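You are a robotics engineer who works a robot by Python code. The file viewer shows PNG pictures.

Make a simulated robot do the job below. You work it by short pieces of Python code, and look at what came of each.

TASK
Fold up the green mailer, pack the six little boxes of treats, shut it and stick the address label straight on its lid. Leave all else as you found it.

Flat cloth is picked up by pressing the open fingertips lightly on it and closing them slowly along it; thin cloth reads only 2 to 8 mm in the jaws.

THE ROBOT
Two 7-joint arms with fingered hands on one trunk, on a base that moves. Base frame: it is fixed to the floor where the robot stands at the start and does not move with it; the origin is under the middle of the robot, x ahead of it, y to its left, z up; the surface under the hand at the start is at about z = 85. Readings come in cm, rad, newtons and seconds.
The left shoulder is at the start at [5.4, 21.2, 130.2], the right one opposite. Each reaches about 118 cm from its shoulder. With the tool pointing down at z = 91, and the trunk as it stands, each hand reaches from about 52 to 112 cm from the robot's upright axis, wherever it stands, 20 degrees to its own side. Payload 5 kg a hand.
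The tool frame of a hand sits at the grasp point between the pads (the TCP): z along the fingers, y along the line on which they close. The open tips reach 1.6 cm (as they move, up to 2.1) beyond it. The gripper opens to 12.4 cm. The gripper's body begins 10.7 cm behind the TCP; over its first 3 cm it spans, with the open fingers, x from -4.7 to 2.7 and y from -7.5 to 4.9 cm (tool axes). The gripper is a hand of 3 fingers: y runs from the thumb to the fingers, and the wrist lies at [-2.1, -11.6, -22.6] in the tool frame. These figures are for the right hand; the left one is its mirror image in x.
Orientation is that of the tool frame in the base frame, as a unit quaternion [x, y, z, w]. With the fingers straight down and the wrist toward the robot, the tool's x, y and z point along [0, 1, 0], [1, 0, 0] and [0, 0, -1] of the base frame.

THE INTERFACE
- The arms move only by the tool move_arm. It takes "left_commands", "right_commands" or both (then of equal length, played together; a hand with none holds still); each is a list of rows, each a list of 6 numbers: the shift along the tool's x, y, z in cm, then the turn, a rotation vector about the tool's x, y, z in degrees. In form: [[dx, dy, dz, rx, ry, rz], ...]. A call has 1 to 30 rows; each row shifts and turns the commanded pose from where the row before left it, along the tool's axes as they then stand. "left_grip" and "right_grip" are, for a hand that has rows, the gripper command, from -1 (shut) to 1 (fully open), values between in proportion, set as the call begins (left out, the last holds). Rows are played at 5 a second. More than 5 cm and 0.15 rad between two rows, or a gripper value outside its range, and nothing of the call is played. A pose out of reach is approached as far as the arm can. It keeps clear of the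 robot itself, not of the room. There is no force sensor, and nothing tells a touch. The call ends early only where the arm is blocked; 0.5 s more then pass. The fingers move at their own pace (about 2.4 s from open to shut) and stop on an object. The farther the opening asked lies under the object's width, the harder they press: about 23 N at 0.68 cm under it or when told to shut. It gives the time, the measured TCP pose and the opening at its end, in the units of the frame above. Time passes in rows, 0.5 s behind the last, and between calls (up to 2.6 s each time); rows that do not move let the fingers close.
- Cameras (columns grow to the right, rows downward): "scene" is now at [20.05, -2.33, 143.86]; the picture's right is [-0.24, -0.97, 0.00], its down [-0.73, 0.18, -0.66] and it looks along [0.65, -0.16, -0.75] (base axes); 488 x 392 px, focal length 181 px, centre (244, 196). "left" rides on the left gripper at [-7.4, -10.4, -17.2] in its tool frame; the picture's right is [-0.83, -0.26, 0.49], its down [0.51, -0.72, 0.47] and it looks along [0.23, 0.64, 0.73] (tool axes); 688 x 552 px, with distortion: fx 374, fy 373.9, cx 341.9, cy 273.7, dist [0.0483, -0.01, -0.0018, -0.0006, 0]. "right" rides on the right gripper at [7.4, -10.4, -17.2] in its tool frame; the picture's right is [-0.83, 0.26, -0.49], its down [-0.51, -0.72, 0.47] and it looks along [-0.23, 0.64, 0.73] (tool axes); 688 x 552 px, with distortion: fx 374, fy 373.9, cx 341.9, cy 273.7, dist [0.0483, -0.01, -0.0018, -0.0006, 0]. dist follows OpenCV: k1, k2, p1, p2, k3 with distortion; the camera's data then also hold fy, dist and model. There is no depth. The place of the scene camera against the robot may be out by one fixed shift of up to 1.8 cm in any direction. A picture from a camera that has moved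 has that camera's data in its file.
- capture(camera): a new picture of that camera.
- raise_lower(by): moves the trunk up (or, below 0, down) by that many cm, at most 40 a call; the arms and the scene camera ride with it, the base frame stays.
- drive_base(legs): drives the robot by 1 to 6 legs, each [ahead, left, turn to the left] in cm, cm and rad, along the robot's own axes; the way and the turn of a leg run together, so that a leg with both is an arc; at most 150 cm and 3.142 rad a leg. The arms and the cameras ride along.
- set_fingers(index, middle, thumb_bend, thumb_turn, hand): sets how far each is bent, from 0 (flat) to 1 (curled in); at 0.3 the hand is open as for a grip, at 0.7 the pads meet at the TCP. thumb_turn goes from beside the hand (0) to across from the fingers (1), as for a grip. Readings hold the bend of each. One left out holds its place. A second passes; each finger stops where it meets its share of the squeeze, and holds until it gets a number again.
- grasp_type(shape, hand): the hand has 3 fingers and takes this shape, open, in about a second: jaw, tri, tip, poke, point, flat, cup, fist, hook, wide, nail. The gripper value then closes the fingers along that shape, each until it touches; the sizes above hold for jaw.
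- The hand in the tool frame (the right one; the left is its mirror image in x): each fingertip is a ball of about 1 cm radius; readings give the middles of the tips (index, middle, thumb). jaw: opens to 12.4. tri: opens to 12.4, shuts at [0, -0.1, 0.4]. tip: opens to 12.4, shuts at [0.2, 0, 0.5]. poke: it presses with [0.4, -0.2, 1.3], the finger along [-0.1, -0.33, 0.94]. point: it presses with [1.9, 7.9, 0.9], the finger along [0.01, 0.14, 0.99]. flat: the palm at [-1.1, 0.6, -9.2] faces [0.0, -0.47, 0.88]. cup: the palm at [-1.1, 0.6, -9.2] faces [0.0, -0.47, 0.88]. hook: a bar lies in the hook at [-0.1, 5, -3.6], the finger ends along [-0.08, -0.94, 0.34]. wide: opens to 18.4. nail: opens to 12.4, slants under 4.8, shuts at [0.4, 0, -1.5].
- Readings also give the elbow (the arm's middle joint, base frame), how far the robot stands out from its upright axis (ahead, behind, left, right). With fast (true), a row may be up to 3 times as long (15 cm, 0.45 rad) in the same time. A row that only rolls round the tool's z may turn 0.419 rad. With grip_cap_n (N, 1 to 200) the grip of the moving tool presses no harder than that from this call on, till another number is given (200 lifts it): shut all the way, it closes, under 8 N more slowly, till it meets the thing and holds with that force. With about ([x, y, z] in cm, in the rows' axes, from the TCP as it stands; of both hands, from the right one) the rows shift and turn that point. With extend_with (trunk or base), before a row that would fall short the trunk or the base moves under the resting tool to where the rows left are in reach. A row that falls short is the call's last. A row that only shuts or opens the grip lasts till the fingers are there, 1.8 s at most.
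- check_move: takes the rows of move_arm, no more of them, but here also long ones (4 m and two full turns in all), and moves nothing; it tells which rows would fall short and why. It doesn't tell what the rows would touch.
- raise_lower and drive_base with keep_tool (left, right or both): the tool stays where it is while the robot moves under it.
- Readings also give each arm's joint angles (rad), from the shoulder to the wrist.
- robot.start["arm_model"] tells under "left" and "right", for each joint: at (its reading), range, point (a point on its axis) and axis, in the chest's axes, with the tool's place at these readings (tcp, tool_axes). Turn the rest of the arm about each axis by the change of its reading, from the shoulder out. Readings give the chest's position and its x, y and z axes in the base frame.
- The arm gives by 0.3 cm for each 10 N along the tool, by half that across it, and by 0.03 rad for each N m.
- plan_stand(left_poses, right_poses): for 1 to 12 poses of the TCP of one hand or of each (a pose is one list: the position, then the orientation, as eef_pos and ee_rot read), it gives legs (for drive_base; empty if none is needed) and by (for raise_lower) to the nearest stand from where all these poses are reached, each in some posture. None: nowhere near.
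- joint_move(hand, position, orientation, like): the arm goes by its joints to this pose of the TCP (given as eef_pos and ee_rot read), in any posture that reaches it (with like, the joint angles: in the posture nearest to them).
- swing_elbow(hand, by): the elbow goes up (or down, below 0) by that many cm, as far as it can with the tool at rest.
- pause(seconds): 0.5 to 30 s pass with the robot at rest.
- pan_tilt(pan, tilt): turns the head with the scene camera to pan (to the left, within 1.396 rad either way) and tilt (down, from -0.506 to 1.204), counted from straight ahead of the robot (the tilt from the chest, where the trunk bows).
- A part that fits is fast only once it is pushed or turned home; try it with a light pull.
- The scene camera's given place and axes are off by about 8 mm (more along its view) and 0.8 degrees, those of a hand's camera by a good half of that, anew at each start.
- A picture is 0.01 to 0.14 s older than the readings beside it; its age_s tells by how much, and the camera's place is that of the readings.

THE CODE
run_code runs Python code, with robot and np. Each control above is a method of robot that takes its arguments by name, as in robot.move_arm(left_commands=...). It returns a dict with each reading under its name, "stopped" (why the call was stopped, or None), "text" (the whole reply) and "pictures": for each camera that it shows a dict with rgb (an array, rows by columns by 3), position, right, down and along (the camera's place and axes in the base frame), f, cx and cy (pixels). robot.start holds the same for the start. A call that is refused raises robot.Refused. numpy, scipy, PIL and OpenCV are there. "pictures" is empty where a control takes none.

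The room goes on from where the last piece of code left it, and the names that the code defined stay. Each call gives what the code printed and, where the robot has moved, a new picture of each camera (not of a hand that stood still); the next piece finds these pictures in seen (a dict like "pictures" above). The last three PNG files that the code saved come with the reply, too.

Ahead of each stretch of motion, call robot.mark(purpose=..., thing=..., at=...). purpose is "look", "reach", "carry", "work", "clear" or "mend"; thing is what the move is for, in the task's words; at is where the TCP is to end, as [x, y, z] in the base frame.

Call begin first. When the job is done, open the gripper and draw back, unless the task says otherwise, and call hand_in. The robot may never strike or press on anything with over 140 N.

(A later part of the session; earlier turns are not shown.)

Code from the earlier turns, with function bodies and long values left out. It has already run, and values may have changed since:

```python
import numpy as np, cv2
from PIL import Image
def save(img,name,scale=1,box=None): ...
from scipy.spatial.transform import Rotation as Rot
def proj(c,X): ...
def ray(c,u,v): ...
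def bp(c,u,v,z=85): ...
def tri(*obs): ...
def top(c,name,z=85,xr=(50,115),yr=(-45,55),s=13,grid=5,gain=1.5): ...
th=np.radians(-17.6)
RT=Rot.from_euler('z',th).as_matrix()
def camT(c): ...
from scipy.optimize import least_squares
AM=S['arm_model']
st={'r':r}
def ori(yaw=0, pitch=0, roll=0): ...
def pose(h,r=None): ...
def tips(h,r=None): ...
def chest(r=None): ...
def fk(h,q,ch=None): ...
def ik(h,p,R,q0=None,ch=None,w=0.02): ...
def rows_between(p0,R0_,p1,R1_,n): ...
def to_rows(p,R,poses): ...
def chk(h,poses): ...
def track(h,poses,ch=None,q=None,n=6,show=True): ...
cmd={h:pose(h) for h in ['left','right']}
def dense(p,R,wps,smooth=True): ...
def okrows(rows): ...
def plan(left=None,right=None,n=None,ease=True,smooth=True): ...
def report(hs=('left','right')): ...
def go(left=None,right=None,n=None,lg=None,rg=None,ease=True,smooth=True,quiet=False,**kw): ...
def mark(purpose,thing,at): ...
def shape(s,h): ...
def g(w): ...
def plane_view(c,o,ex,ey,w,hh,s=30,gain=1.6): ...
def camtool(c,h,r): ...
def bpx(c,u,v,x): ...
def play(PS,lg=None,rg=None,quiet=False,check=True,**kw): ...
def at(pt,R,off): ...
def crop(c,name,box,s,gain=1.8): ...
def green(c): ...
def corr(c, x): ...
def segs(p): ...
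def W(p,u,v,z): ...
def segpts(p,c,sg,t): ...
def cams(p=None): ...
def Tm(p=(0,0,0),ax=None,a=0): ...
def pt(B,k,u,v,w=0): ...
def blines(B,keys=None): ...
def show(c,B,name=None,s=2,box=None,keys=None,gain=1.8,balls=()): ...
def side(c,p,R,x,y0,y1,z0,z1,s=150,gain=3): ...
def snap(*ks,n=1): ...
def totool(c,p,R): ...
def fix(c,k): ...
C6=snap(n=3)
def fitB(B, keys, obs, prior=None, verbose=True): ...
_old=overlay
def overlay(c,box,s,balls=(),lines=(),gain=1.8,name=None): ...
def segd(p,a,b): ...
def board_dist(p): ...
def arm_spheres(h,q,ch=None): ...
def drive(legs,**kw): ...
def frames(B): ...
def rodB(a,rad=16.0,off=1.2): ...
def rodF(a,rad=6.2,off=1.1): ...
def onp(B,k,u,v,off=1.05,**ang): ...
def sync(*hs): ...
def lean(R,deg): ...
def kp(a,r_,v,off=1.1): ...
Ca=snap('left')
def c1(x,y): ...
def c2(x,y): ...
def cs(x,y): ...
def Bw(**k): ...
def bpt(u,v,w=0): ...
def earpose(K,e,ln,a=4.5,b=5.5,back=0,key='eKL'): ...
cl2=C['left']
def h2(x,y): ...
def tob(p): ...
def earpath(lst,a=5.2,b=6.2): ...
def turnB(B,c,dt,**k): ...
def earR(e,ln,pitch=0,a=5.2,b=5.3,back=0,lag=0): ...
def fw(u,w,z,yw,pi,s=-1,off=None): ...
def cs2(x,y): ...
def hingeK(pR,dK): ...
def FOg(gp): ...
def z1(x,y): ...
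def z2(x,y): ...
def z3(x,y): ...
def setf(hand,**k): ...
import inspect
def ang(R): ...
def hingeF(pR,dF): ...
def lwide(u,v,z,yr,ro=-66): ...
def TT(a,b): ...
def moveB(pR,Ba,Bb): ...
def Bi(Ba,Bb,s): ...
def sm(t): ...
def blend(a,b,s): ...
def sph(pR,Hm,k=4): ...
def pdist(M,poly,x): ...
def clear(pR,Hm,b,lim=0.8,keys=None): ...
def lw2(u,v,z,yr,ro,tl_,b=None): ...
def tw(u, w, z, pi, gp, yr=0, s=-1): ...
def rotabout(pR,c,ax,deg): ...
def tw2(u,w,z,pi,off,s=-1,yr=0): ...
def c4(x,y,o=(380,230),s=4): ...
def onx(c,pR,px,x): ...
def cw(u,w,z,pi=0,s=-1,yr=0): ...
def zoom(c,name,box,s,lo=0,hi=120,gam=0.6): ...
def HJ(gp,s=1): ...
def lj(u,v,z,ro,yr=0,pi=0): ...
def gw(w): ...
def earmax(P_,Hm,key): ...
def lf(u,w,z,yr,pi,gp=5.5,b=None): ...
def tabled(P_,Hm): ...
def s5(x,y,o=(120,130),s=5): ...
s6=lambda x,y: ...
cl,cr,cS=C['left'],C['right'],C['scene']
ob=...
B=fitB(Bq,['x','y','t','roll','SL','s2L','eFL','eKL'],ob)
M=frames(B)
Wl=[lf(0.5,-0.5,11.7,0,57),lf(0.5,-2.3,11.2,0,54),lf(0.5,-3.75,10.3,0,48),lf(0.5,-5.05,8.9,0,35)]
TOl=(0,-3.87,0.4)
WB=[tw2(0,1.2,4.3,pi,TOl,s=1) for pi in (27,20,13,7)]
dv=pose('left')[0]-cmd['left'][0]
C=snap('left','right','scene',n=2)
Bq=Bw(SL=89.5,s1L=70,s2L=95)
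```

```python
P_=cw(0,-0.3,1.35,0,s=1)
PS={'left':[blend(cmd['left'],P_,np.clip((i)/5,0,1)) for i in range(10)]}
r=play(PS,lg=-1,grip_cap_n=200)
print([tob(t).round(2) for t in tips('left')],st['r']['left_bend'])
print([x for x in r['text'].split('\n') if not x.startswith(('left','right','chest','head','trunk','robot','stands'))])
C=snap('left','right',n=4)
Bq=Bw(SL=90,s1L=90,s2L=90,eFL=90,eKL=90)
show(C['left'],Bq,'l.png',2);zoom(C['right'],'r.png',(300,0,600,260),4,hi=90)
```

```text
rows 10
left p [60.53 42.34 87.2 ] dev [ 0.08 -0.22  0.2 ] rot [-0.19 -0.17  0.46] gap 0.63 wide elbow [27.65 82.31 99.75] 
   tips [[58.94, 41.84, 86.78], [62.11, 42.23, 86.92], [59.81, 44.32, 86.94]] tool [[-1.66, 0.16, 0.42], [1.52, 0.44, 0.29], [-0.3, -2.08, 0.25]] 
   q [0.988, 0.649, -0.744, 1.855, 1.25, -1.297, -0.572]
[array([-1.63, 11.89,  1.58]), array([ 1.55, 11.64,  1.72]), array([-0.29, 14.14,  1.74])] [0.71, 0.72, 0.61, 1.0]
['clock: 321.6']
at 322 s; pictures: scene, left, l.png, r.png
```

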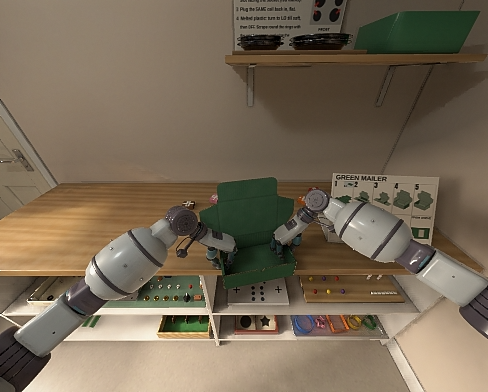

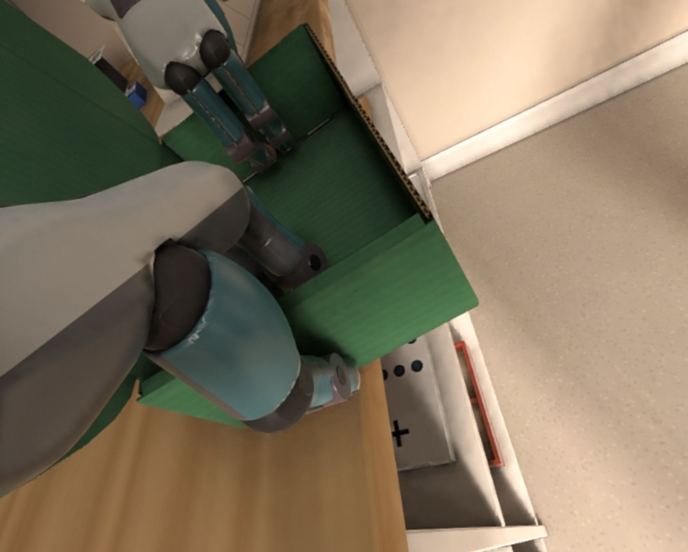

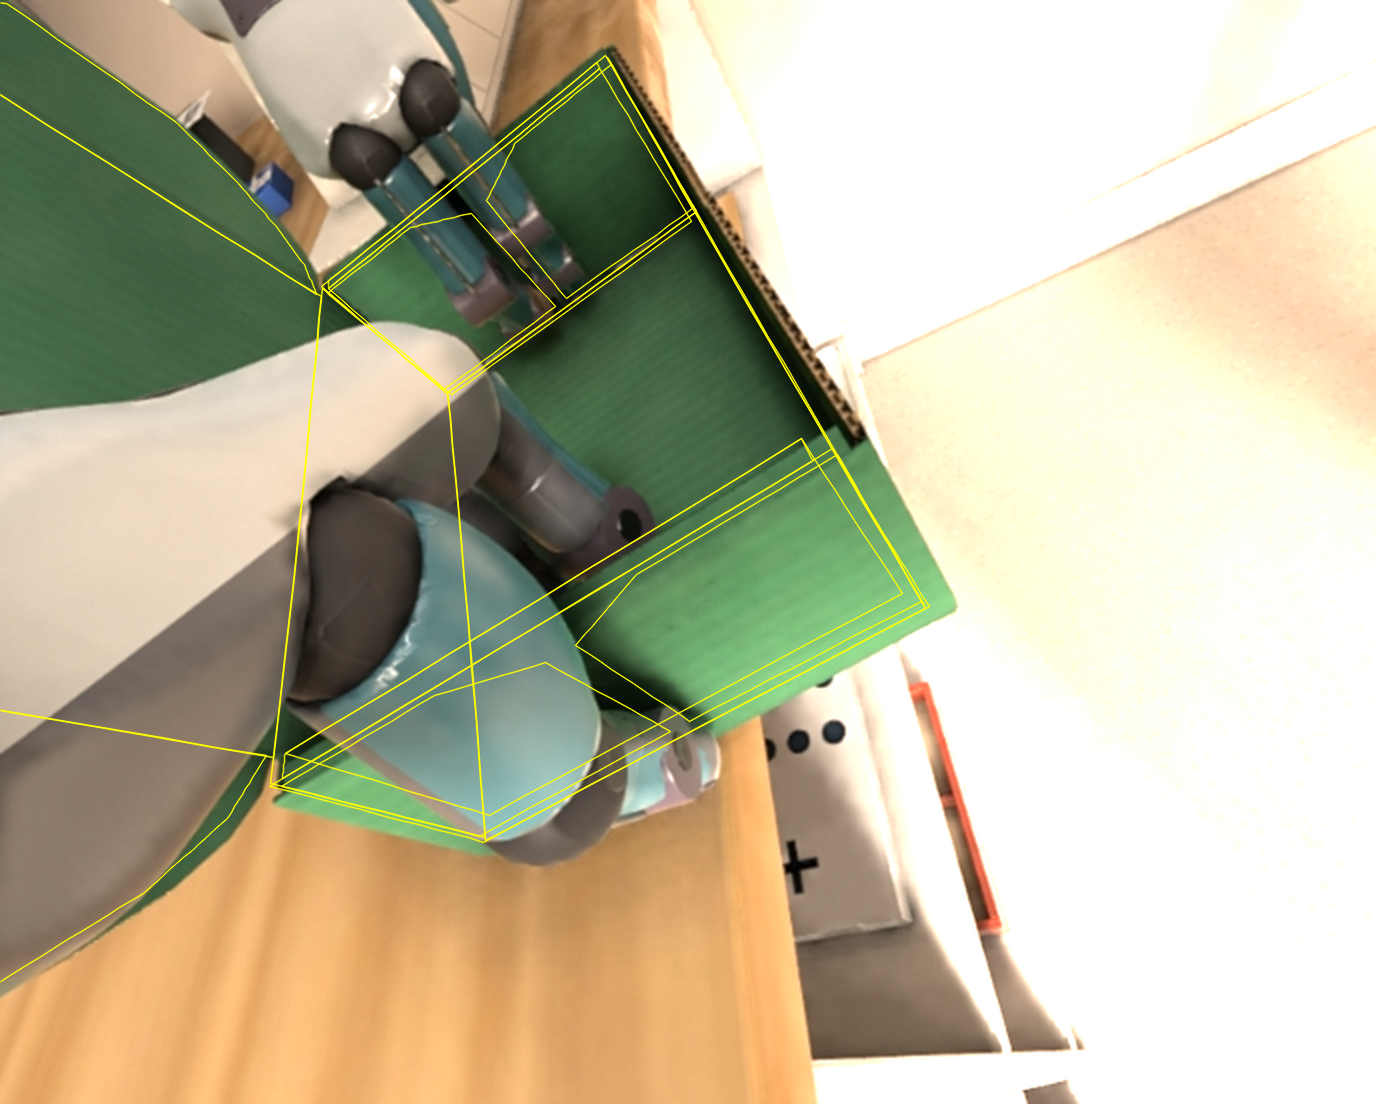

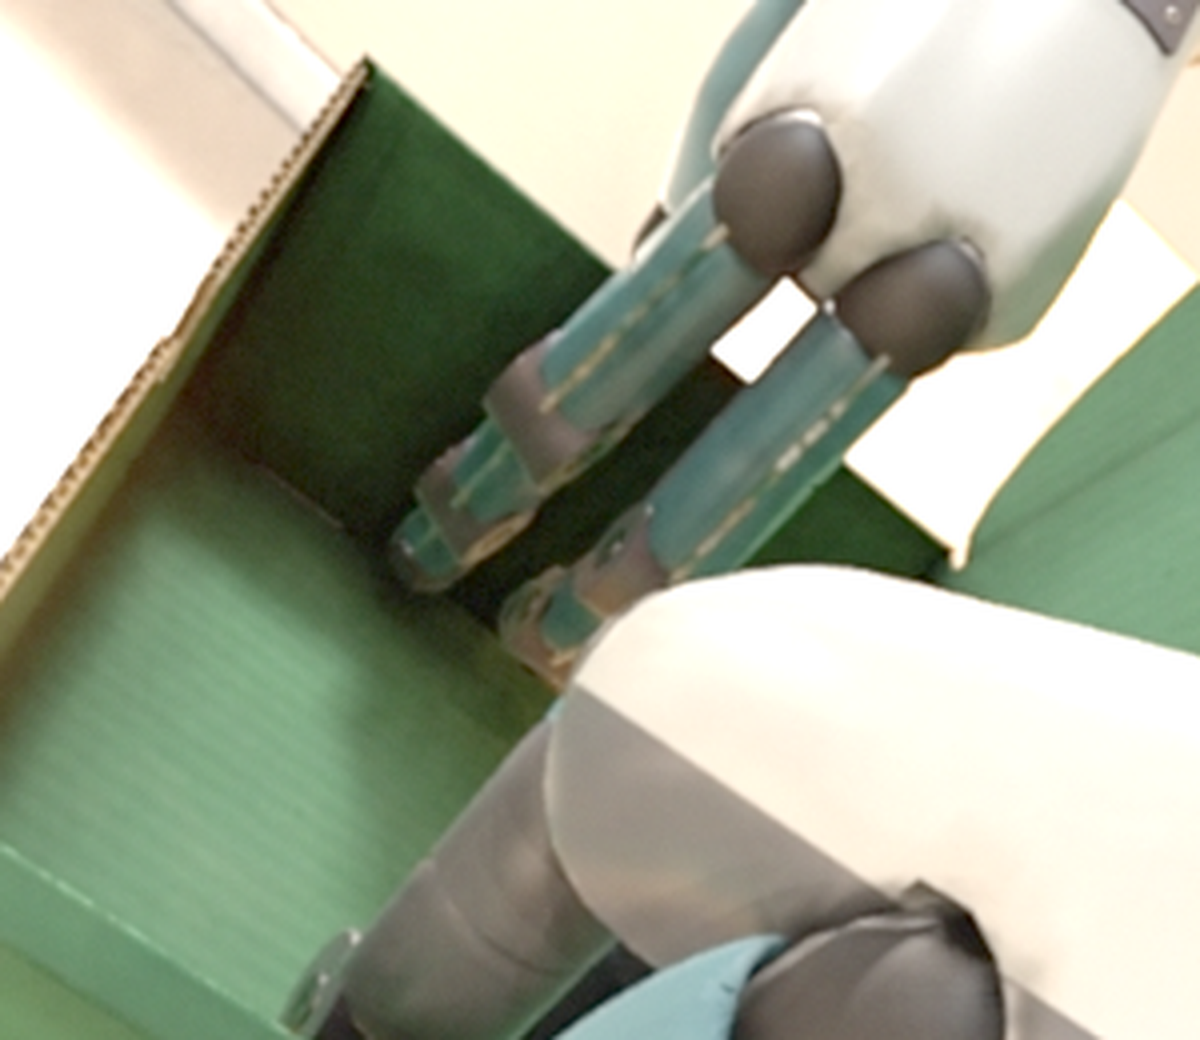

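```python
cl,cr=C['left'],C['right']
ob=[(cl,'SL',-8.2,0,*h2(957,605)),(cl,'SL',-8.2,7.9,*h2(869,441)),(cl,'SL',8.2,7.9,*h2(275,800)),(cl,'F',-7.84,-12.5,*h2(615,48)),(cl,'Lid',0,-11.75,*h2(320,291)),(cr,'F',-7.84,12.5,*c4(366,58,(300,0))),(cr,'Lid',0,11.75,*c4(962,568,(300,0)))]
B=fitB(Bq,['x','y','t'],ob)
print(pt(B,'base',0,12.6))
P_=(cmd['left'][0]+np.array([0,0,-0.55]),cmd['left'][1])
r=go(left=[P_],n=3)
print([tob(t).round(2) for t in tips('left')])
print([x for x in r['text'].split('\n') if not x.startswith(('left','right','chest','head','trunk','robot','stands'))])
C=snap('left','right',n=8)
zoom(C['right'],'r.png',(335,85,415,165),12,hi=50)
zoom(C['left'],'l.png',(235,100,355,190),9,hi=90)
for h in AM: print(h,np.array(AM[h]['range']).round(2).tolist(),np.array(AM[h]['point']).round(1).tolist())
```

```text
{'x': 62.34, 'y': 30.91, 't': 12.3} res [-0.   0.8 -0.7  1.4  5.4 -1.2  0.1  3.6  2.8  4.5 -3.4  2.3 -4.8  1.6]
[59.66 43.22 85.2 ]
rows 3
left p [60.33 42.26 87.13] dev [-0.13 -0.31  0.68] rot [-0.08 -0.14  0.24] gap 0.52 wide elbow [27.65 82.31 99.75] 
   tips [[59.66, 41.72, 86.63], [61.9, 42.14, 86.84], [59.89, 44.2, 86.94]] tool [[-0.76, 0.39, 0.5], [1.52, 0.44, 0.29], [-0.03, -1.99, 0.19]] 
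   q [0.988, 0.648, -0.745, 1.852, 1.255, -1.299, -0.579]
[array([-0.32, 11.14,  1.43]), array([ 1.96, 11.07,  1.64]), array([ 0.44, 13.51,  1.74])]
['clock: 322.7']
left [[-1.15, 2.97], [-0.4, 2.57], [-2.57, 2.57], [0.03, 2.51], [-2.86, 2.86], [-2.01, 2.01], [-3.0, 3.0]] [[2.0, 12.8, 0.0], [2.0, 21.2, 0.0], [13.9, 28.5, -3.2], [43.7, 43.2, -8.8], [47.6, 32.2, -0.1], [48.4, 8.1, 17.8], [53.1, 8.1, 14.9]]
right [[-1.15, 2.97], [-0.4, 2.57], [-2.57, 2.57], [0.03, 2.51], [-2.86, 2.86], [-2.01, 2.01], [-3.0, 3.0]] [[2.0, -12.8, 0.0], [2.0, -21.2, 0.0], [6.2, -30.5, -10.1], [18.5, -53.6, -31.3], [25.0, -54.3, -18.2], [33.8, -50.0, 10.2], [38.4, -50.0, 7.3]]
at 323 s; pictures: scene, r.png, l.png
```

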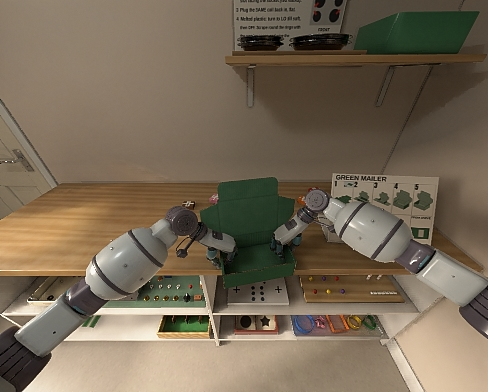

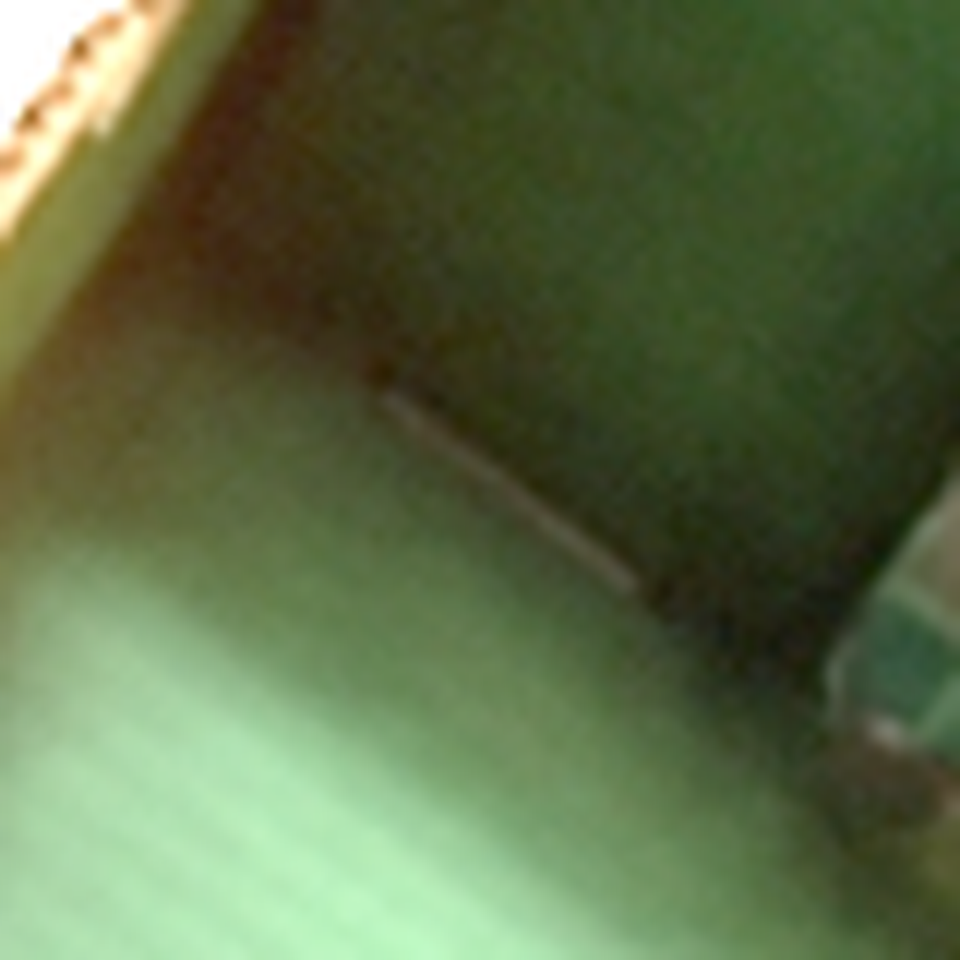

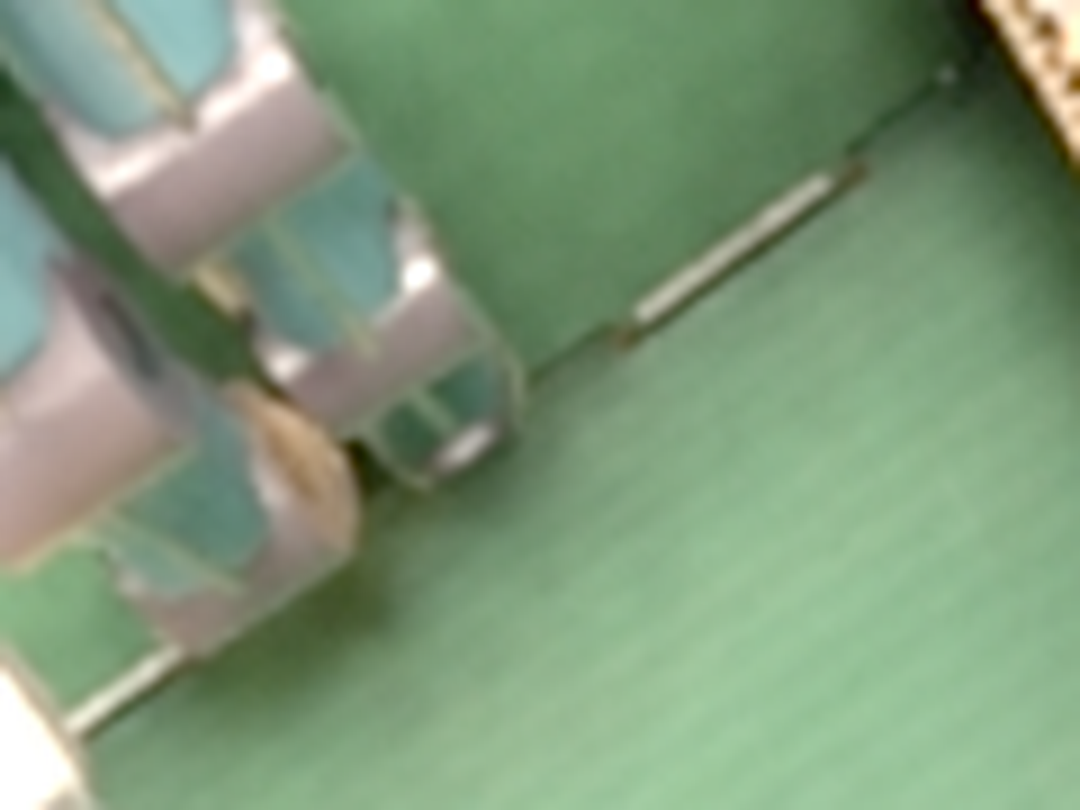

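```python
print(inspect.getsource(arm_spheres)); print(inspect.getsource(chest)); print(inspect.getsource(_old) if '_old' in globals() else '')
C=snap('left','right','scene',n=2)
def armS(h,q,ch=None):
    p,R,pts=fk(h,q,ch); sh,el,wr=pts[1],pts[3],pts[5]; S_=[]
    L=np.linalg.norm(el-wr); d=(el-wr)/L
    for s,r_ in [(0,5.2),(5,4.6),(10,5.2),(15,7.0),(20,7.4),(25,7.0),(30,5.5),(35,5.0),(L,6.0)]: S_.append((wr+d*s,r_))
    for s in (0.25,0.5,0.75): S_.append((el+(sh-el)*s,6.5))
    m=1 if h=='right' else -1
    for o,r_ in [((-2.1,-11.6,-22.6),5.2),((-1.5,-7.5,-18),4.3),((-1.2,-3.5,-14.5),4.0),((-1,1,-11.5),4.0),((7.4,-10.4,-17.2),2.2),((3.5,-9.5,-18.5),1.5)]:
        S_.append((p+R@(np.array(o)*[m,1,1]),r_))
    return S_
def circ(c,S_,name,s=2,gain=1.5,box=None):
    im=cv2.resize(np.clip(c['rgb']*gain,0,255).astype(np.uint8),None,fx=s,fy=s,interpolation=cv2.INTER_CUBIC)
    for x,r_ in S_:
        d=x-c['position']; D=np.linalg.norm(d); d=d/D
        if d@c['along']<0.45: continue
        e1=np.cross(d,[0.1,0.2,1]); e1/=np.linalg.norm(e1); e2=np.cross(d,e1)
        q=np.array([proj(c,x+r_*(np.cos(a)*e1+np.sin(a)*e2)) for a in np.linspace(0,6.283,24)])
        cv2.polylines(im,[((q+0.5)*s).astype(np.int32)],True,(255,0,0),1)
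    if box: im=im[box[1]*s:box[3]*s,box[0]*s:box[2]*s]
    Image.fromarray(im).save(name)
S_=armS('right',st['r']['right_joint angles'])+armS('left',st['r']['left_joint angles'])
circ(C['scene'],S_,'s.png',3)
p,R,pts=fk('right',st['r']['right_joint angles']); print(pts.round(1),np.linalg.norm(pts[3]-pts[1]),np.linalg.norm(pts[3]-pts[5]),chest())
print('toe',bp(C['right'],66,236,3))
```

```text
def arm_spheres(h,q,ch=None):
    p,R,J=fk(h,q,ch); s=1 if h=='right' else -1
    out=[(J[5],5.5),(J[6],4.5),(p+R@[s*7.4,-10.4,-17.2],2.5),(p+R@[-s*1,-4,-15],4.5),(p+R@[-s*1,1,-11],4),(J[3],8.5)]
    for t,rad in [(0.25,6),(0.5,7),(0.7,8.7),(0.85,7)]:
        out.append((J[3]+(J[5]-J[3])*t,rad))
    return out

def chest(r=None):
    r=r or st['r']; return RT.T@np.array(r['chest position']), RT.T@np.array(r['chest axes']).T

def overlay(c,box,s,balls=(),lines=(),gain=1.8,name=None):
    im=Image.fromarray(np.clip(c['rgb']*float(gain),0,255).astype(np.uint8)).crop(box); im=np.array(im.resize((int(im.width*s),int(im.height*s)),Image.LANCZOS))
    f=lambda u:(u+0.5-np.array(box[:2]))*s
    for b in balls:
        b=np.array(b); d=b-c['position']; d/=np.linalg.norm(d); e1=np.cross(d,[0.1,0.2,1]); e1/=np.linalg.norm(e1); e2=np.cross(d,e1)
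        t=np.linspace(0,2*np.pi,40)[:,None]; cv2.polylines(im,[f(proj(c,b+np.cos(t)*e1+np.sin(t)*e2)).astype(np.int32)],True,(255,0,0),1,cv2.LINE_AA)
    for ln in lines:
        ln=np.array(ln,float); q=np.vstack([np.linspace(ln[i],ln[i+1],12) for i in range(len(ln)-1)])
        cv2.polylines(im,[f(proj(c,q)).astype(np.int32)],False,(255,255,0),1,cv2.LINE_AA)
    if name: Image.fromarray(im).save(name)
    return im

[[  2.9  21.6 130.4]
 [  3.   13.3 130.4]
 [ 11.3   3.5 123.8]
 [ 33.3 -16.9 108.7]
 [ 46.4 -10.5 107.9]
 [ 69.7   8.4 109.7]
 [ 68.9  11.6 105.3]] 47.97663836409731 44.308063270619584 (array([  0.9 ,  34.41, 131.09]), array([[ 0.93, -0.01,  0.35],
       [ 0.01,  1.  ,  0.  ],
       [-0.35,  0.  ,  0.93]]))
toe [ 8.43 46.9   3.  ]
at 323 s; pictures: s.png
```

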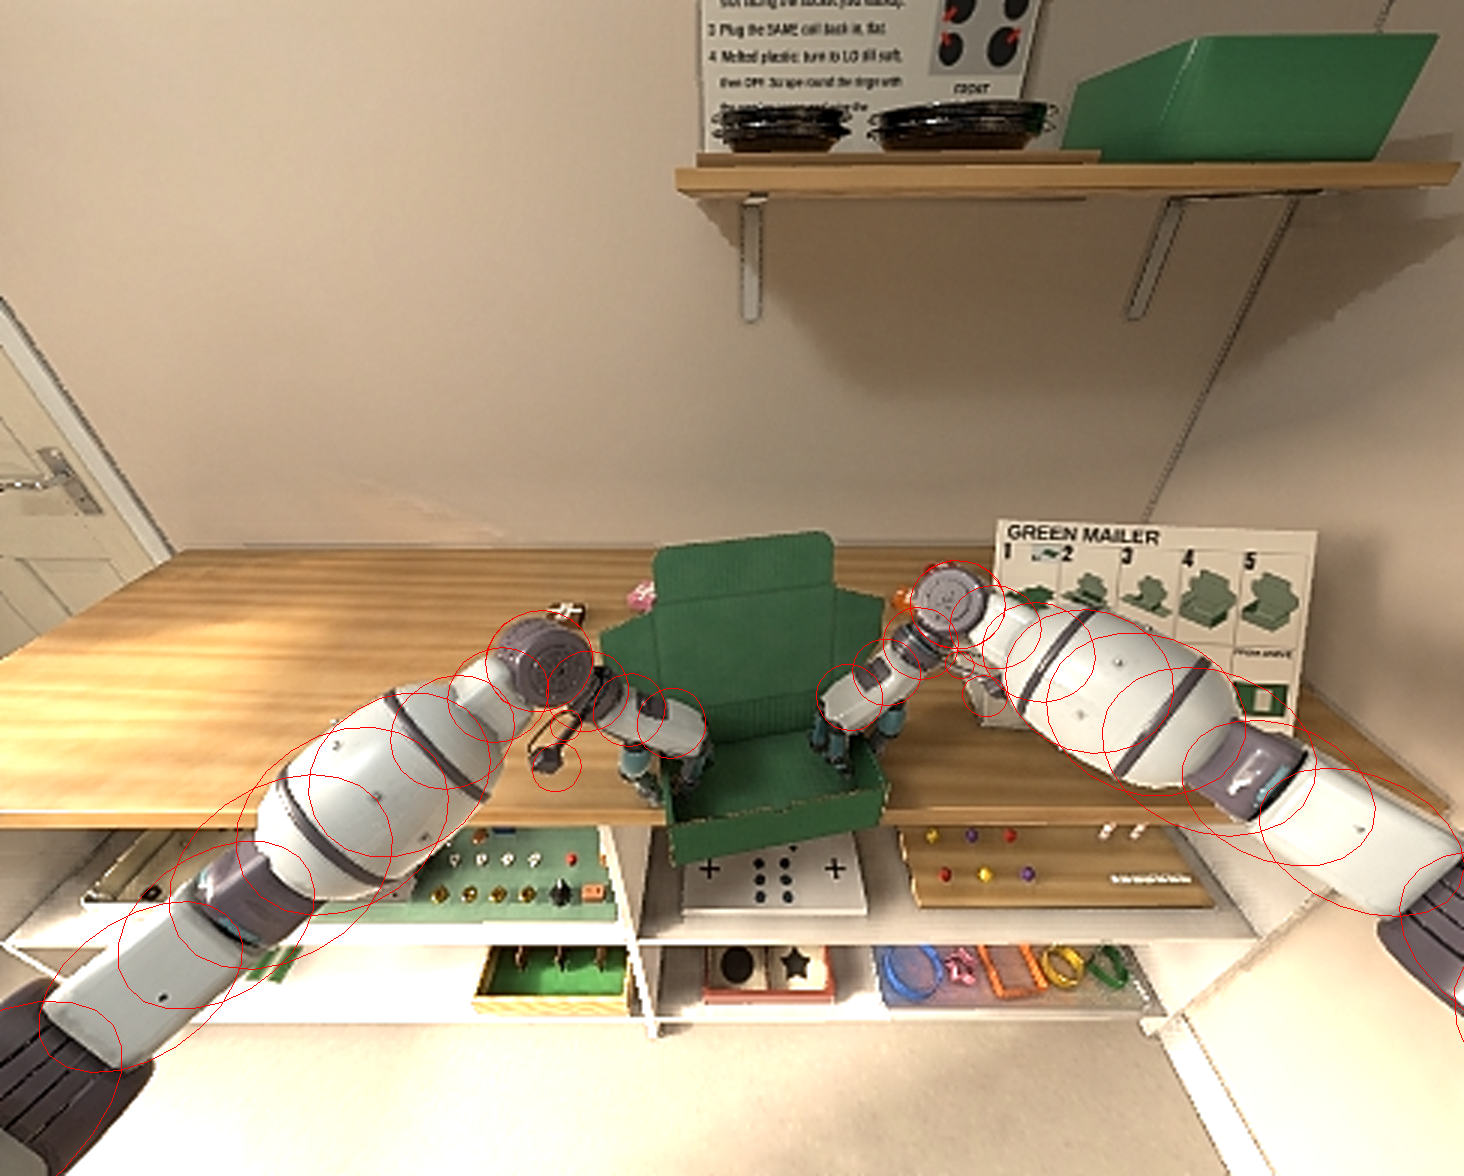

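```python
FA=[(0,5.2),(5,4.6),(9,6.0),(12,7.2),(16,7.8),(20,7.2),(24,5.8),(28,4.8),(35,5.2),(44,6.5)]
def armS(h,q,ch=None):
    p,R,pts=fk(h,q,ch); sh,el,wr=pts[1],pts[3],pts[5]; S_=[]
    d=(el-wr)/np.linalg.norm(el-wr)
    for s,r_ in FA: S_.append((wr+d*s,r_))
    for s in (0.25,0.5,0.75): S_.append((el+(sh-el)*s,6.5))
    m=1 if h=='right' else -1
    for o,r_ in [((-1.5,-7.5,-18),4.3),((-1.2,-3.5,-14.5),4.0),((-1,1,-11.5),4.0),((7.4,-10.4,-17.2),2.2),((3.5,-9.5,-18.5),1.5),((-0.4,6.5,-4),2.6),((0,-5.5,-6),1.8)]:
        S_.append((p+R@(np.array(o)*[m,1,1]),r_))
    return S_
rb=np.array(st['r']['robot x, y, heading']); RB0=RT.T@np.r_[rb[:2],0]; HD0=rb[2]-th
CH0=chest()
def chestat(n_,l_,hd,dz=0):
    Rz=Rot.from_euler('z',np.radians(hd)-HD0).as_matrix()
    return np.array([n_,l_,dz])+Rz@(CH0[0]-RB0),Rz@CH0[1]
def ikz(h,p,R,q0,ch,ez=None,w=0.01):
    rg=np.array(AM[h]['range']); q0=np.array(q0,float)
    def f(q):
        a,b,J=fk(h,q,ch); return np.r_[(a-p),20*Rot.from_matrix(b@R.T).as_rotvec(),w*10*(q-q0),0 if ez is None else 0.1*(J[3][2]-ez)]
    s=least_squares(f,np.clip(q0,rg[:,0]+.051,rg[:,1]-.051),bounds=(rg[:,0]+.05,rg[:,1]-.05),max_nfev=60)
    return s.x,np.linalg.norm(s.fun[:6])
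def bclear(h,q,ch): return min(board_dist(x)-r_-0.3 for x,r_ in armS(h,q,ch))
import time; t0_=time.time()
qR=np.array(st['r']['right_joint angles']); qL=np.array(st['r']['left_joint angles'])
for base in [(18,20,0,0),(26,15,0,0)]:
    ch=chestat(*base)
    for yw in (70,100,130,160):
        q=qR.copy(); out=[]
        for ez in (110,120,130,140):
            q,e=ikz('right',np.array([101,-23,87.]),ori(yw,0,0),q,ch,ez); out.append('%d:%.1f(e%.1f,q5 %.1f)'%(fk('right',q,ch)[2][3][2],bclear('right',q,ch),e,q[5]))
        print(base,yw,out,q.round(2))
for base in [(22,10,-10,0),(26,5,-20,0)]:
    ch=chestat(*base)
    for yw in (-45,-70,-100,-130):
        q=qL.copy(); out=[]
        for ez in (105,115,125,135):
            q,e=ikz('left',np.array([101,-23,87.]),ori(yw,0,0),q,ch,ez); out.append('%d:%.1f(e%.1f,q5 %.1f)'%(fk('left',q,ch)[2][3][2],bclear('left',q,ch),e,q[5]))
        print('L',base,yw,out,fk('left',q,ch)[2][3].round(0))
print(time.time()-t0_)
```

```text
(18, 20, 0, 0) 70 ['110:-6.0(e0.0,q5 -1.4)', '119:-5.2(e0.0,q5 -1.1)', '129:-2.5(e0.0,q5 -1.0)', '129:-2.4(e0.2,q5 -0.9)'] [ 1.99  0.77 -2.3   0.94  2.81 -0.94 -1.62]
(18, 20, 0, 0) 100 ['111:-7.1(e0.0,q5 -1.9)', '119:-4.0(e0.0,q5 -1.6)', '125:-1.9(e0.1,q5 -1.4)', '125:-1.8(e0.4,q5 -1.4)'] [ 1.88  0.59 -2.28  0.59  2.81 -1.39 -2.06]
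(18, 20, 0, 0) 130 ['117:-3.3(e1.2,q5 -2.0)', '119:-2.4(e1.1,q5 -1.9)', '121:-1.7(e1.1,q5 -1.9)', '121:-1.7(e1.1,q5 -1.9)'] [ 1.66  0.31  0.09  0.08  0.34 -1.9  -2.57]
(18, 20, 0, 0) 160 ['119:-1.7(e1.6,q5 -2.0)', '119:-1.6(e1.6,q5 -1.9)', '120:-1.2(e1.6,q5 -1.9)', '122:-0.5(e1.8,q5 -1.8)'] [ 1.83  0.35 -2.45  0.31  2.55 -1.8  -2.95]
(26, 15, 0, 0) 70 ['110:-6.4(e0.0,q5 -1.2)', '119:-4.9(e0.0,q5 -1.0)', '129:-2.1(e0.0,q5 -0.8)', '135:-0.5(e0.1,q5 -0.7)'] [ 2.18  0.86 -2.49  1.35  2.81 -0.7  -1.56]
(26, 15, 0, 0) 100 ['110:-7.0(e0.0,q5 -1.6)', '119:-3.9(e0.0,q5 -1.3)', '129:0.1(e0.0,q5 -1.2)', '133:1.4(e0.1,q5 -1.1)'] [ 2.09  0.75 -2.44  1.13  2.81 -1.1  -1.97]
(26, 15, 0, 0) 130 ['110:-5.5(e0.0,q5 -1.9)', '119:-1.5(e0.0,q5 -1.7)', '129:2.7(e0.0,q5 -1.4)', '132:4.0(e0.1,q5 -1.4)'] [ 2.06  0.59 -2.52  0.96  2.78 -1.4  -2.38]
(26, 15, 0, 0) 160 ['116:-2.2(e0.1,q5 -2.0)', '119:-0.5(e0.0,q5 -1.9)', '129:4.2(e0.0,q5 -1.6)', '132:5.1(e0.1,q5 -1.6)'] [ 2.04  0.5  -2.52  0.9   2.58 -1.57 -2.75]
L (22, 10, -10, 0) -45 ['104:-6.5(e0.0,q5 -1.1)', '114:-5.9(e0.0,q5 -0.9)', '124:-3.9(e0.0,q5 -0.7)', '134:-1.5(e0.0,q5 -0.4)'] [ 77.  19. 135.]
L (22, 10, -10, 0) -70 ['104:-3.5(e0.0,q5 -1.1)', '114:-2.4(e0.0,q5 -0.8)', '124:-1.2(e0.0,q5 -0.6)', '134:-0.0(e0.0,q5 -0.3)'] [ 77.  18. 135.]
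L (22, 10, -10, 0) -100 ['105:-5.2(e0.0,q5 -1.5)', '114:-1.2(e0.0,q5 -1.1)', '124:0.4(e0.0,q5 -0.8)', '128:0.8(e0.1,q5 -0.8)'] [ 77.  17. 128.]
L (22, 10, -10, 0) -130 ['116:-3.7(e1.1,q5 -1.6)', '118:-2.7(e0.9,q5 -1.6)', '121:-1.6(e0.9,q5 -1.5)', '121:-1.6(e0.9,q5 -1.5)'] [ 72.   7. 121.]
L (26, 5, -20, 0) -45 ['104:-4.5(e0.0,q5 -1.2)', '114:-4.0(e0.0,q5 -1.0)', '124:-2.5(e0.0,q5 -0.8)', '134:-0.5(e0.0,q5 -0.5)'] [ 86.  22. 135.]
L (26, 5, -20, 0) -70 ['104:-1.2(e0.0,q5 -1.1)', '114:-0.3(e0.0,q5 -0.8)', '124:0.7(e0.0,q5 -0.6)', '134:1.9(e0.0,q5 -0.3)'] [ 86.  22. 135.]
L (26, 5, -20, 0) -100 ['104:0.8(e0.0,q5 -1.3)', '114:2.4(e0.0,q5 -1.0)', '124:3.8(e0.0,q5 -0.7)', '134:4.9(e0.0,q5 -0.5)'] [ 86.  19. 135.]
L (26, 5, -20, 0) -130 ['105:0.6(e0.0,q5 -1.6)', '114:3.1(e0.0,q5 -1.3)', '124:5.1(e0.0,q5 -1.1)', '130:6.2(e0.1,q5 -1.0)'] [ 85.  15. 131.]
8.508544445037842
at 323 s; pictures: none, as the robot has not moved
```

```python
C=snap('left',n=10); cl=C['left']
zoom(cl,'l.png',(70,30,170,120),11,hi=200,gam=0.7)
olds=[(k,v) for k,v in globals().items() if isinstance(v,dict) and ('rgb' in v or any(isinstance(x,dict) and 'rgb' in x for x in v.values()))]
for k,v in olds:
    for kk,c in ([('',v)] if 'rgb' in v else v.items()):
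        try:
            d=np.array([110,-33,95])-c['position']; z=d@c['along']
            if z>0.5*np.linalg.norm(d):
                uv=proj(c,np.array([110,-33,95.])); H_,W_=c['rgb'].shape[:2]
                tt=(np.array([84,0,0])[0]-c['position'][0])/d[0]; x=c['position']+d*tt
                if 0<uv[0]<W_ and 0<uv[1]<H_: print(k,kk,c['position'].round(0),uv.round(0),'passes board plane at',x.round(0))
        except Exception as e: pass
```

```text
seen scene [ 29.  27. 147.] [300. 177.] passes board plane at [ 84. -14. 111.]
P scene [ 20.  -2. 144.] [259. 126.] passes board plane at [ 84. -24. 109.]
P right [ 40. -40. 123.] [333.  26.] passes board plane at [ 84. -36. 105.]
Rr  [ 40. -40. 123.] [333.  26.] passes board plane at [ 84. -36. 105.]
Sc  [ 20.  -2. 144.] [259. 126.] passes board plane at [ 84. -24. 109.]
c  [ 79.  38. 106.] [155.  17.] passes board plane at [ 84.  27. 104.]
C0 scene [ 20.   4. 144.] [325. 133.] passes board plane at [ 84. -22. 109.]
C0 right [ 50. -26. 123.] [471. 185.] passes board plane at [ 84. -30. 107.]
C2 scene [ 30.  31. 146.] [367. 191.] passes board plane at [ 84. -12. 112.]
C2 right [ 48.   6. 120.] [508. 243.] passes board plane at [ 84. -16. 105.]
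C3 scene [ 30.  31. 146.] [367. 191.] passes board plane at [ 84. -12. 112.]
C3 right [ 57.  30. 100.] [667. 333.] passes board plane at [84. -2. 97.]
C4 scene [ 29.  31. 146.] [367. 191.] passes board plane at [ 84. -12. 112.]
C4 right [57. 30. 98.] [677. 324.] passes board plane at [84. -2. 97.]
c0  [ 30.  31. 146.] [367. 191.] passes board plane at [ 84. -12. 112.]
cl  [ 50.  52. 105.] [72. 59.] passes board plane at [84.  4. 99.]
C left [ 50.  52. 105.] [72. 59.] passes board plane at [84.  4. 99.]
cr3  [57. 30. 99.] [669. 328.] passes board plane at [84. -2. 97.]
C5 scene [ 28.  31. 147.] [364. 190.] passes board plane at [ 84. -13. 112.]
r2  [ 48.   6. 119.] [509. 240.] passes board plane at [ 84. -17. 105.]
r3  [57. 30. 99.] [669. 328.] passes board plane at [84. -2. 97.]
C6 left [ 79.  38. 106.] [155.  17.] passes board plane at [ 84.  27. 104.]
C6 right [ 51.  24. 103.] [572. 341.] passes board plane at [84. -8. 99.]
C6 scene [ 28.  31. 147.] [364. 190.] passes board plane at [ 84. -13. 112.]
Ca left [ 64.  60. 101.] [294. 111.] passes board plane at [84. 20. 98.]
sc  [ 18.  34. 147.] [361. 181.] passes board plane at [ 84. -14. 110.]
cl2  [ 69.  64. 106.] [125. 264.] passes board plane at [ 84.  28. 102.]
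cl3  [ 54.  49. 106.] [153.  49.] passes board plane at [ 84.   5. 100.]
cl4  [ 53.  50. 105.] [159.  54.] passes board plane at [84.  5. 99.]
cl5  [ 53.  50. 105.] [161.  52.] passes board plane at [ 84.   5. 100.]
cl6  [ 53.  49. 104.] [159.  52.] passes board plane at [84.  5. 99.]
cl7  [ 53.  50. 104.] [160.  51.] passes board plane at [84.  5. 99.]
cl8  [ 53.  50. 104.] [162.  51.] passes board plane at [84.  5. 99.]
cl9  [ 53.  50. 104.] [158.  52.] passes board plane at [84.  5. 99.]
Cs  [ 18.  34. 147.] [361. 181.] passes board plane at [ 84. -14. 110.]
cS  [ 18.  34. 147.] [361. 181.] passes board plane at [ 84. -14. 110.]
at 323 s; pictures: l.png
```

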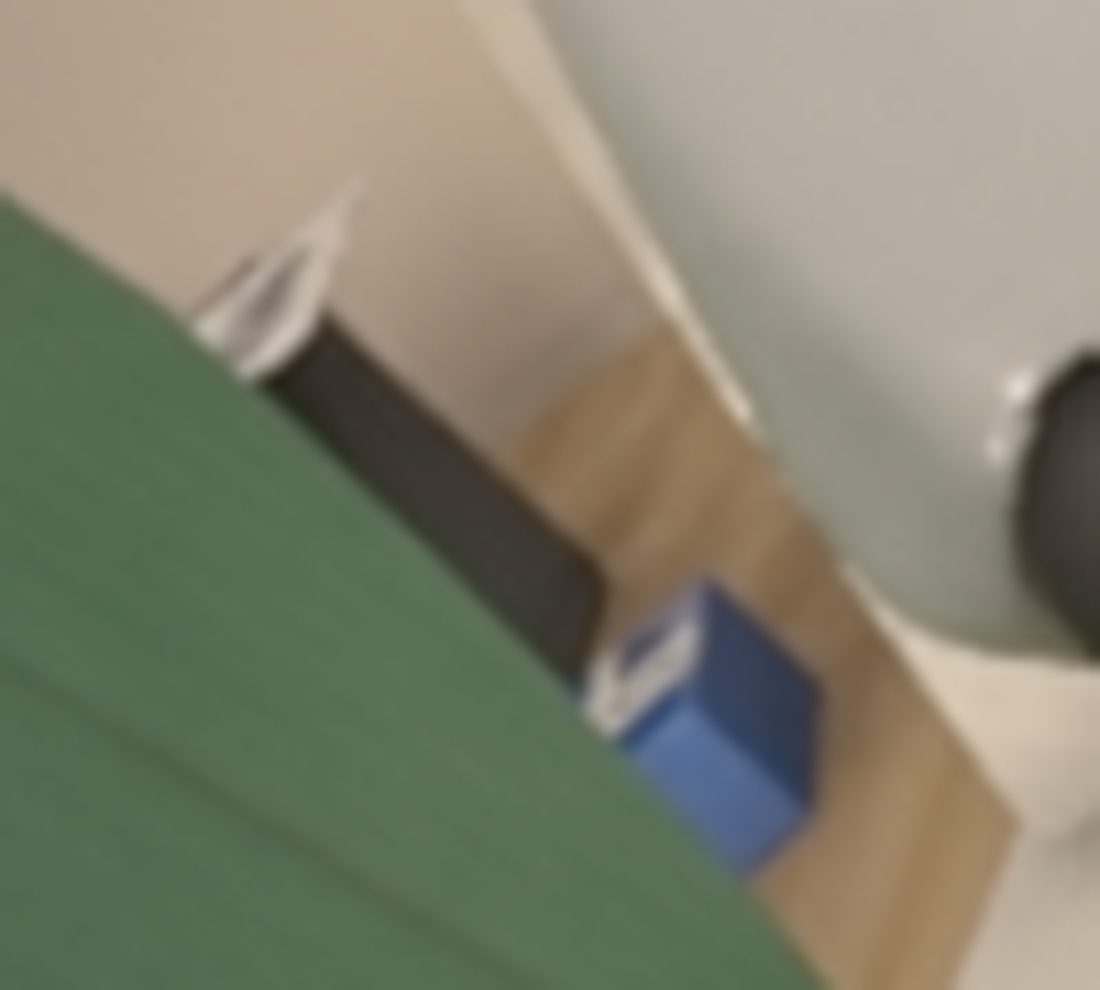

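```python
def around(c,X,name,half,s,hi=200):
    uv=proj(c,np.array(X,float)); H_,W_=c['rgb'].shape[:2]
    x0=int(np.clip(uv[0]-half,0,W_-2*half)); y0=int(np.clip(uv[1]-half,0,H_-2*half)); zoom(c,name,(x0,y0,x0+2*half,y0+2*half),s,hi=hi,gam=0.7); return x0,y0
print(around(Ca['left'],(106,-20,90),'a.png',70,8),around(C6['left'],(106,-20,90),'b.png',70,8),around(cl2,(106,-20,90),'c.png',70,8))
```

```text
(231, 70) (119, 2) (78, 216)
at 323 s; pictures: a.png, b.png, c.png
```

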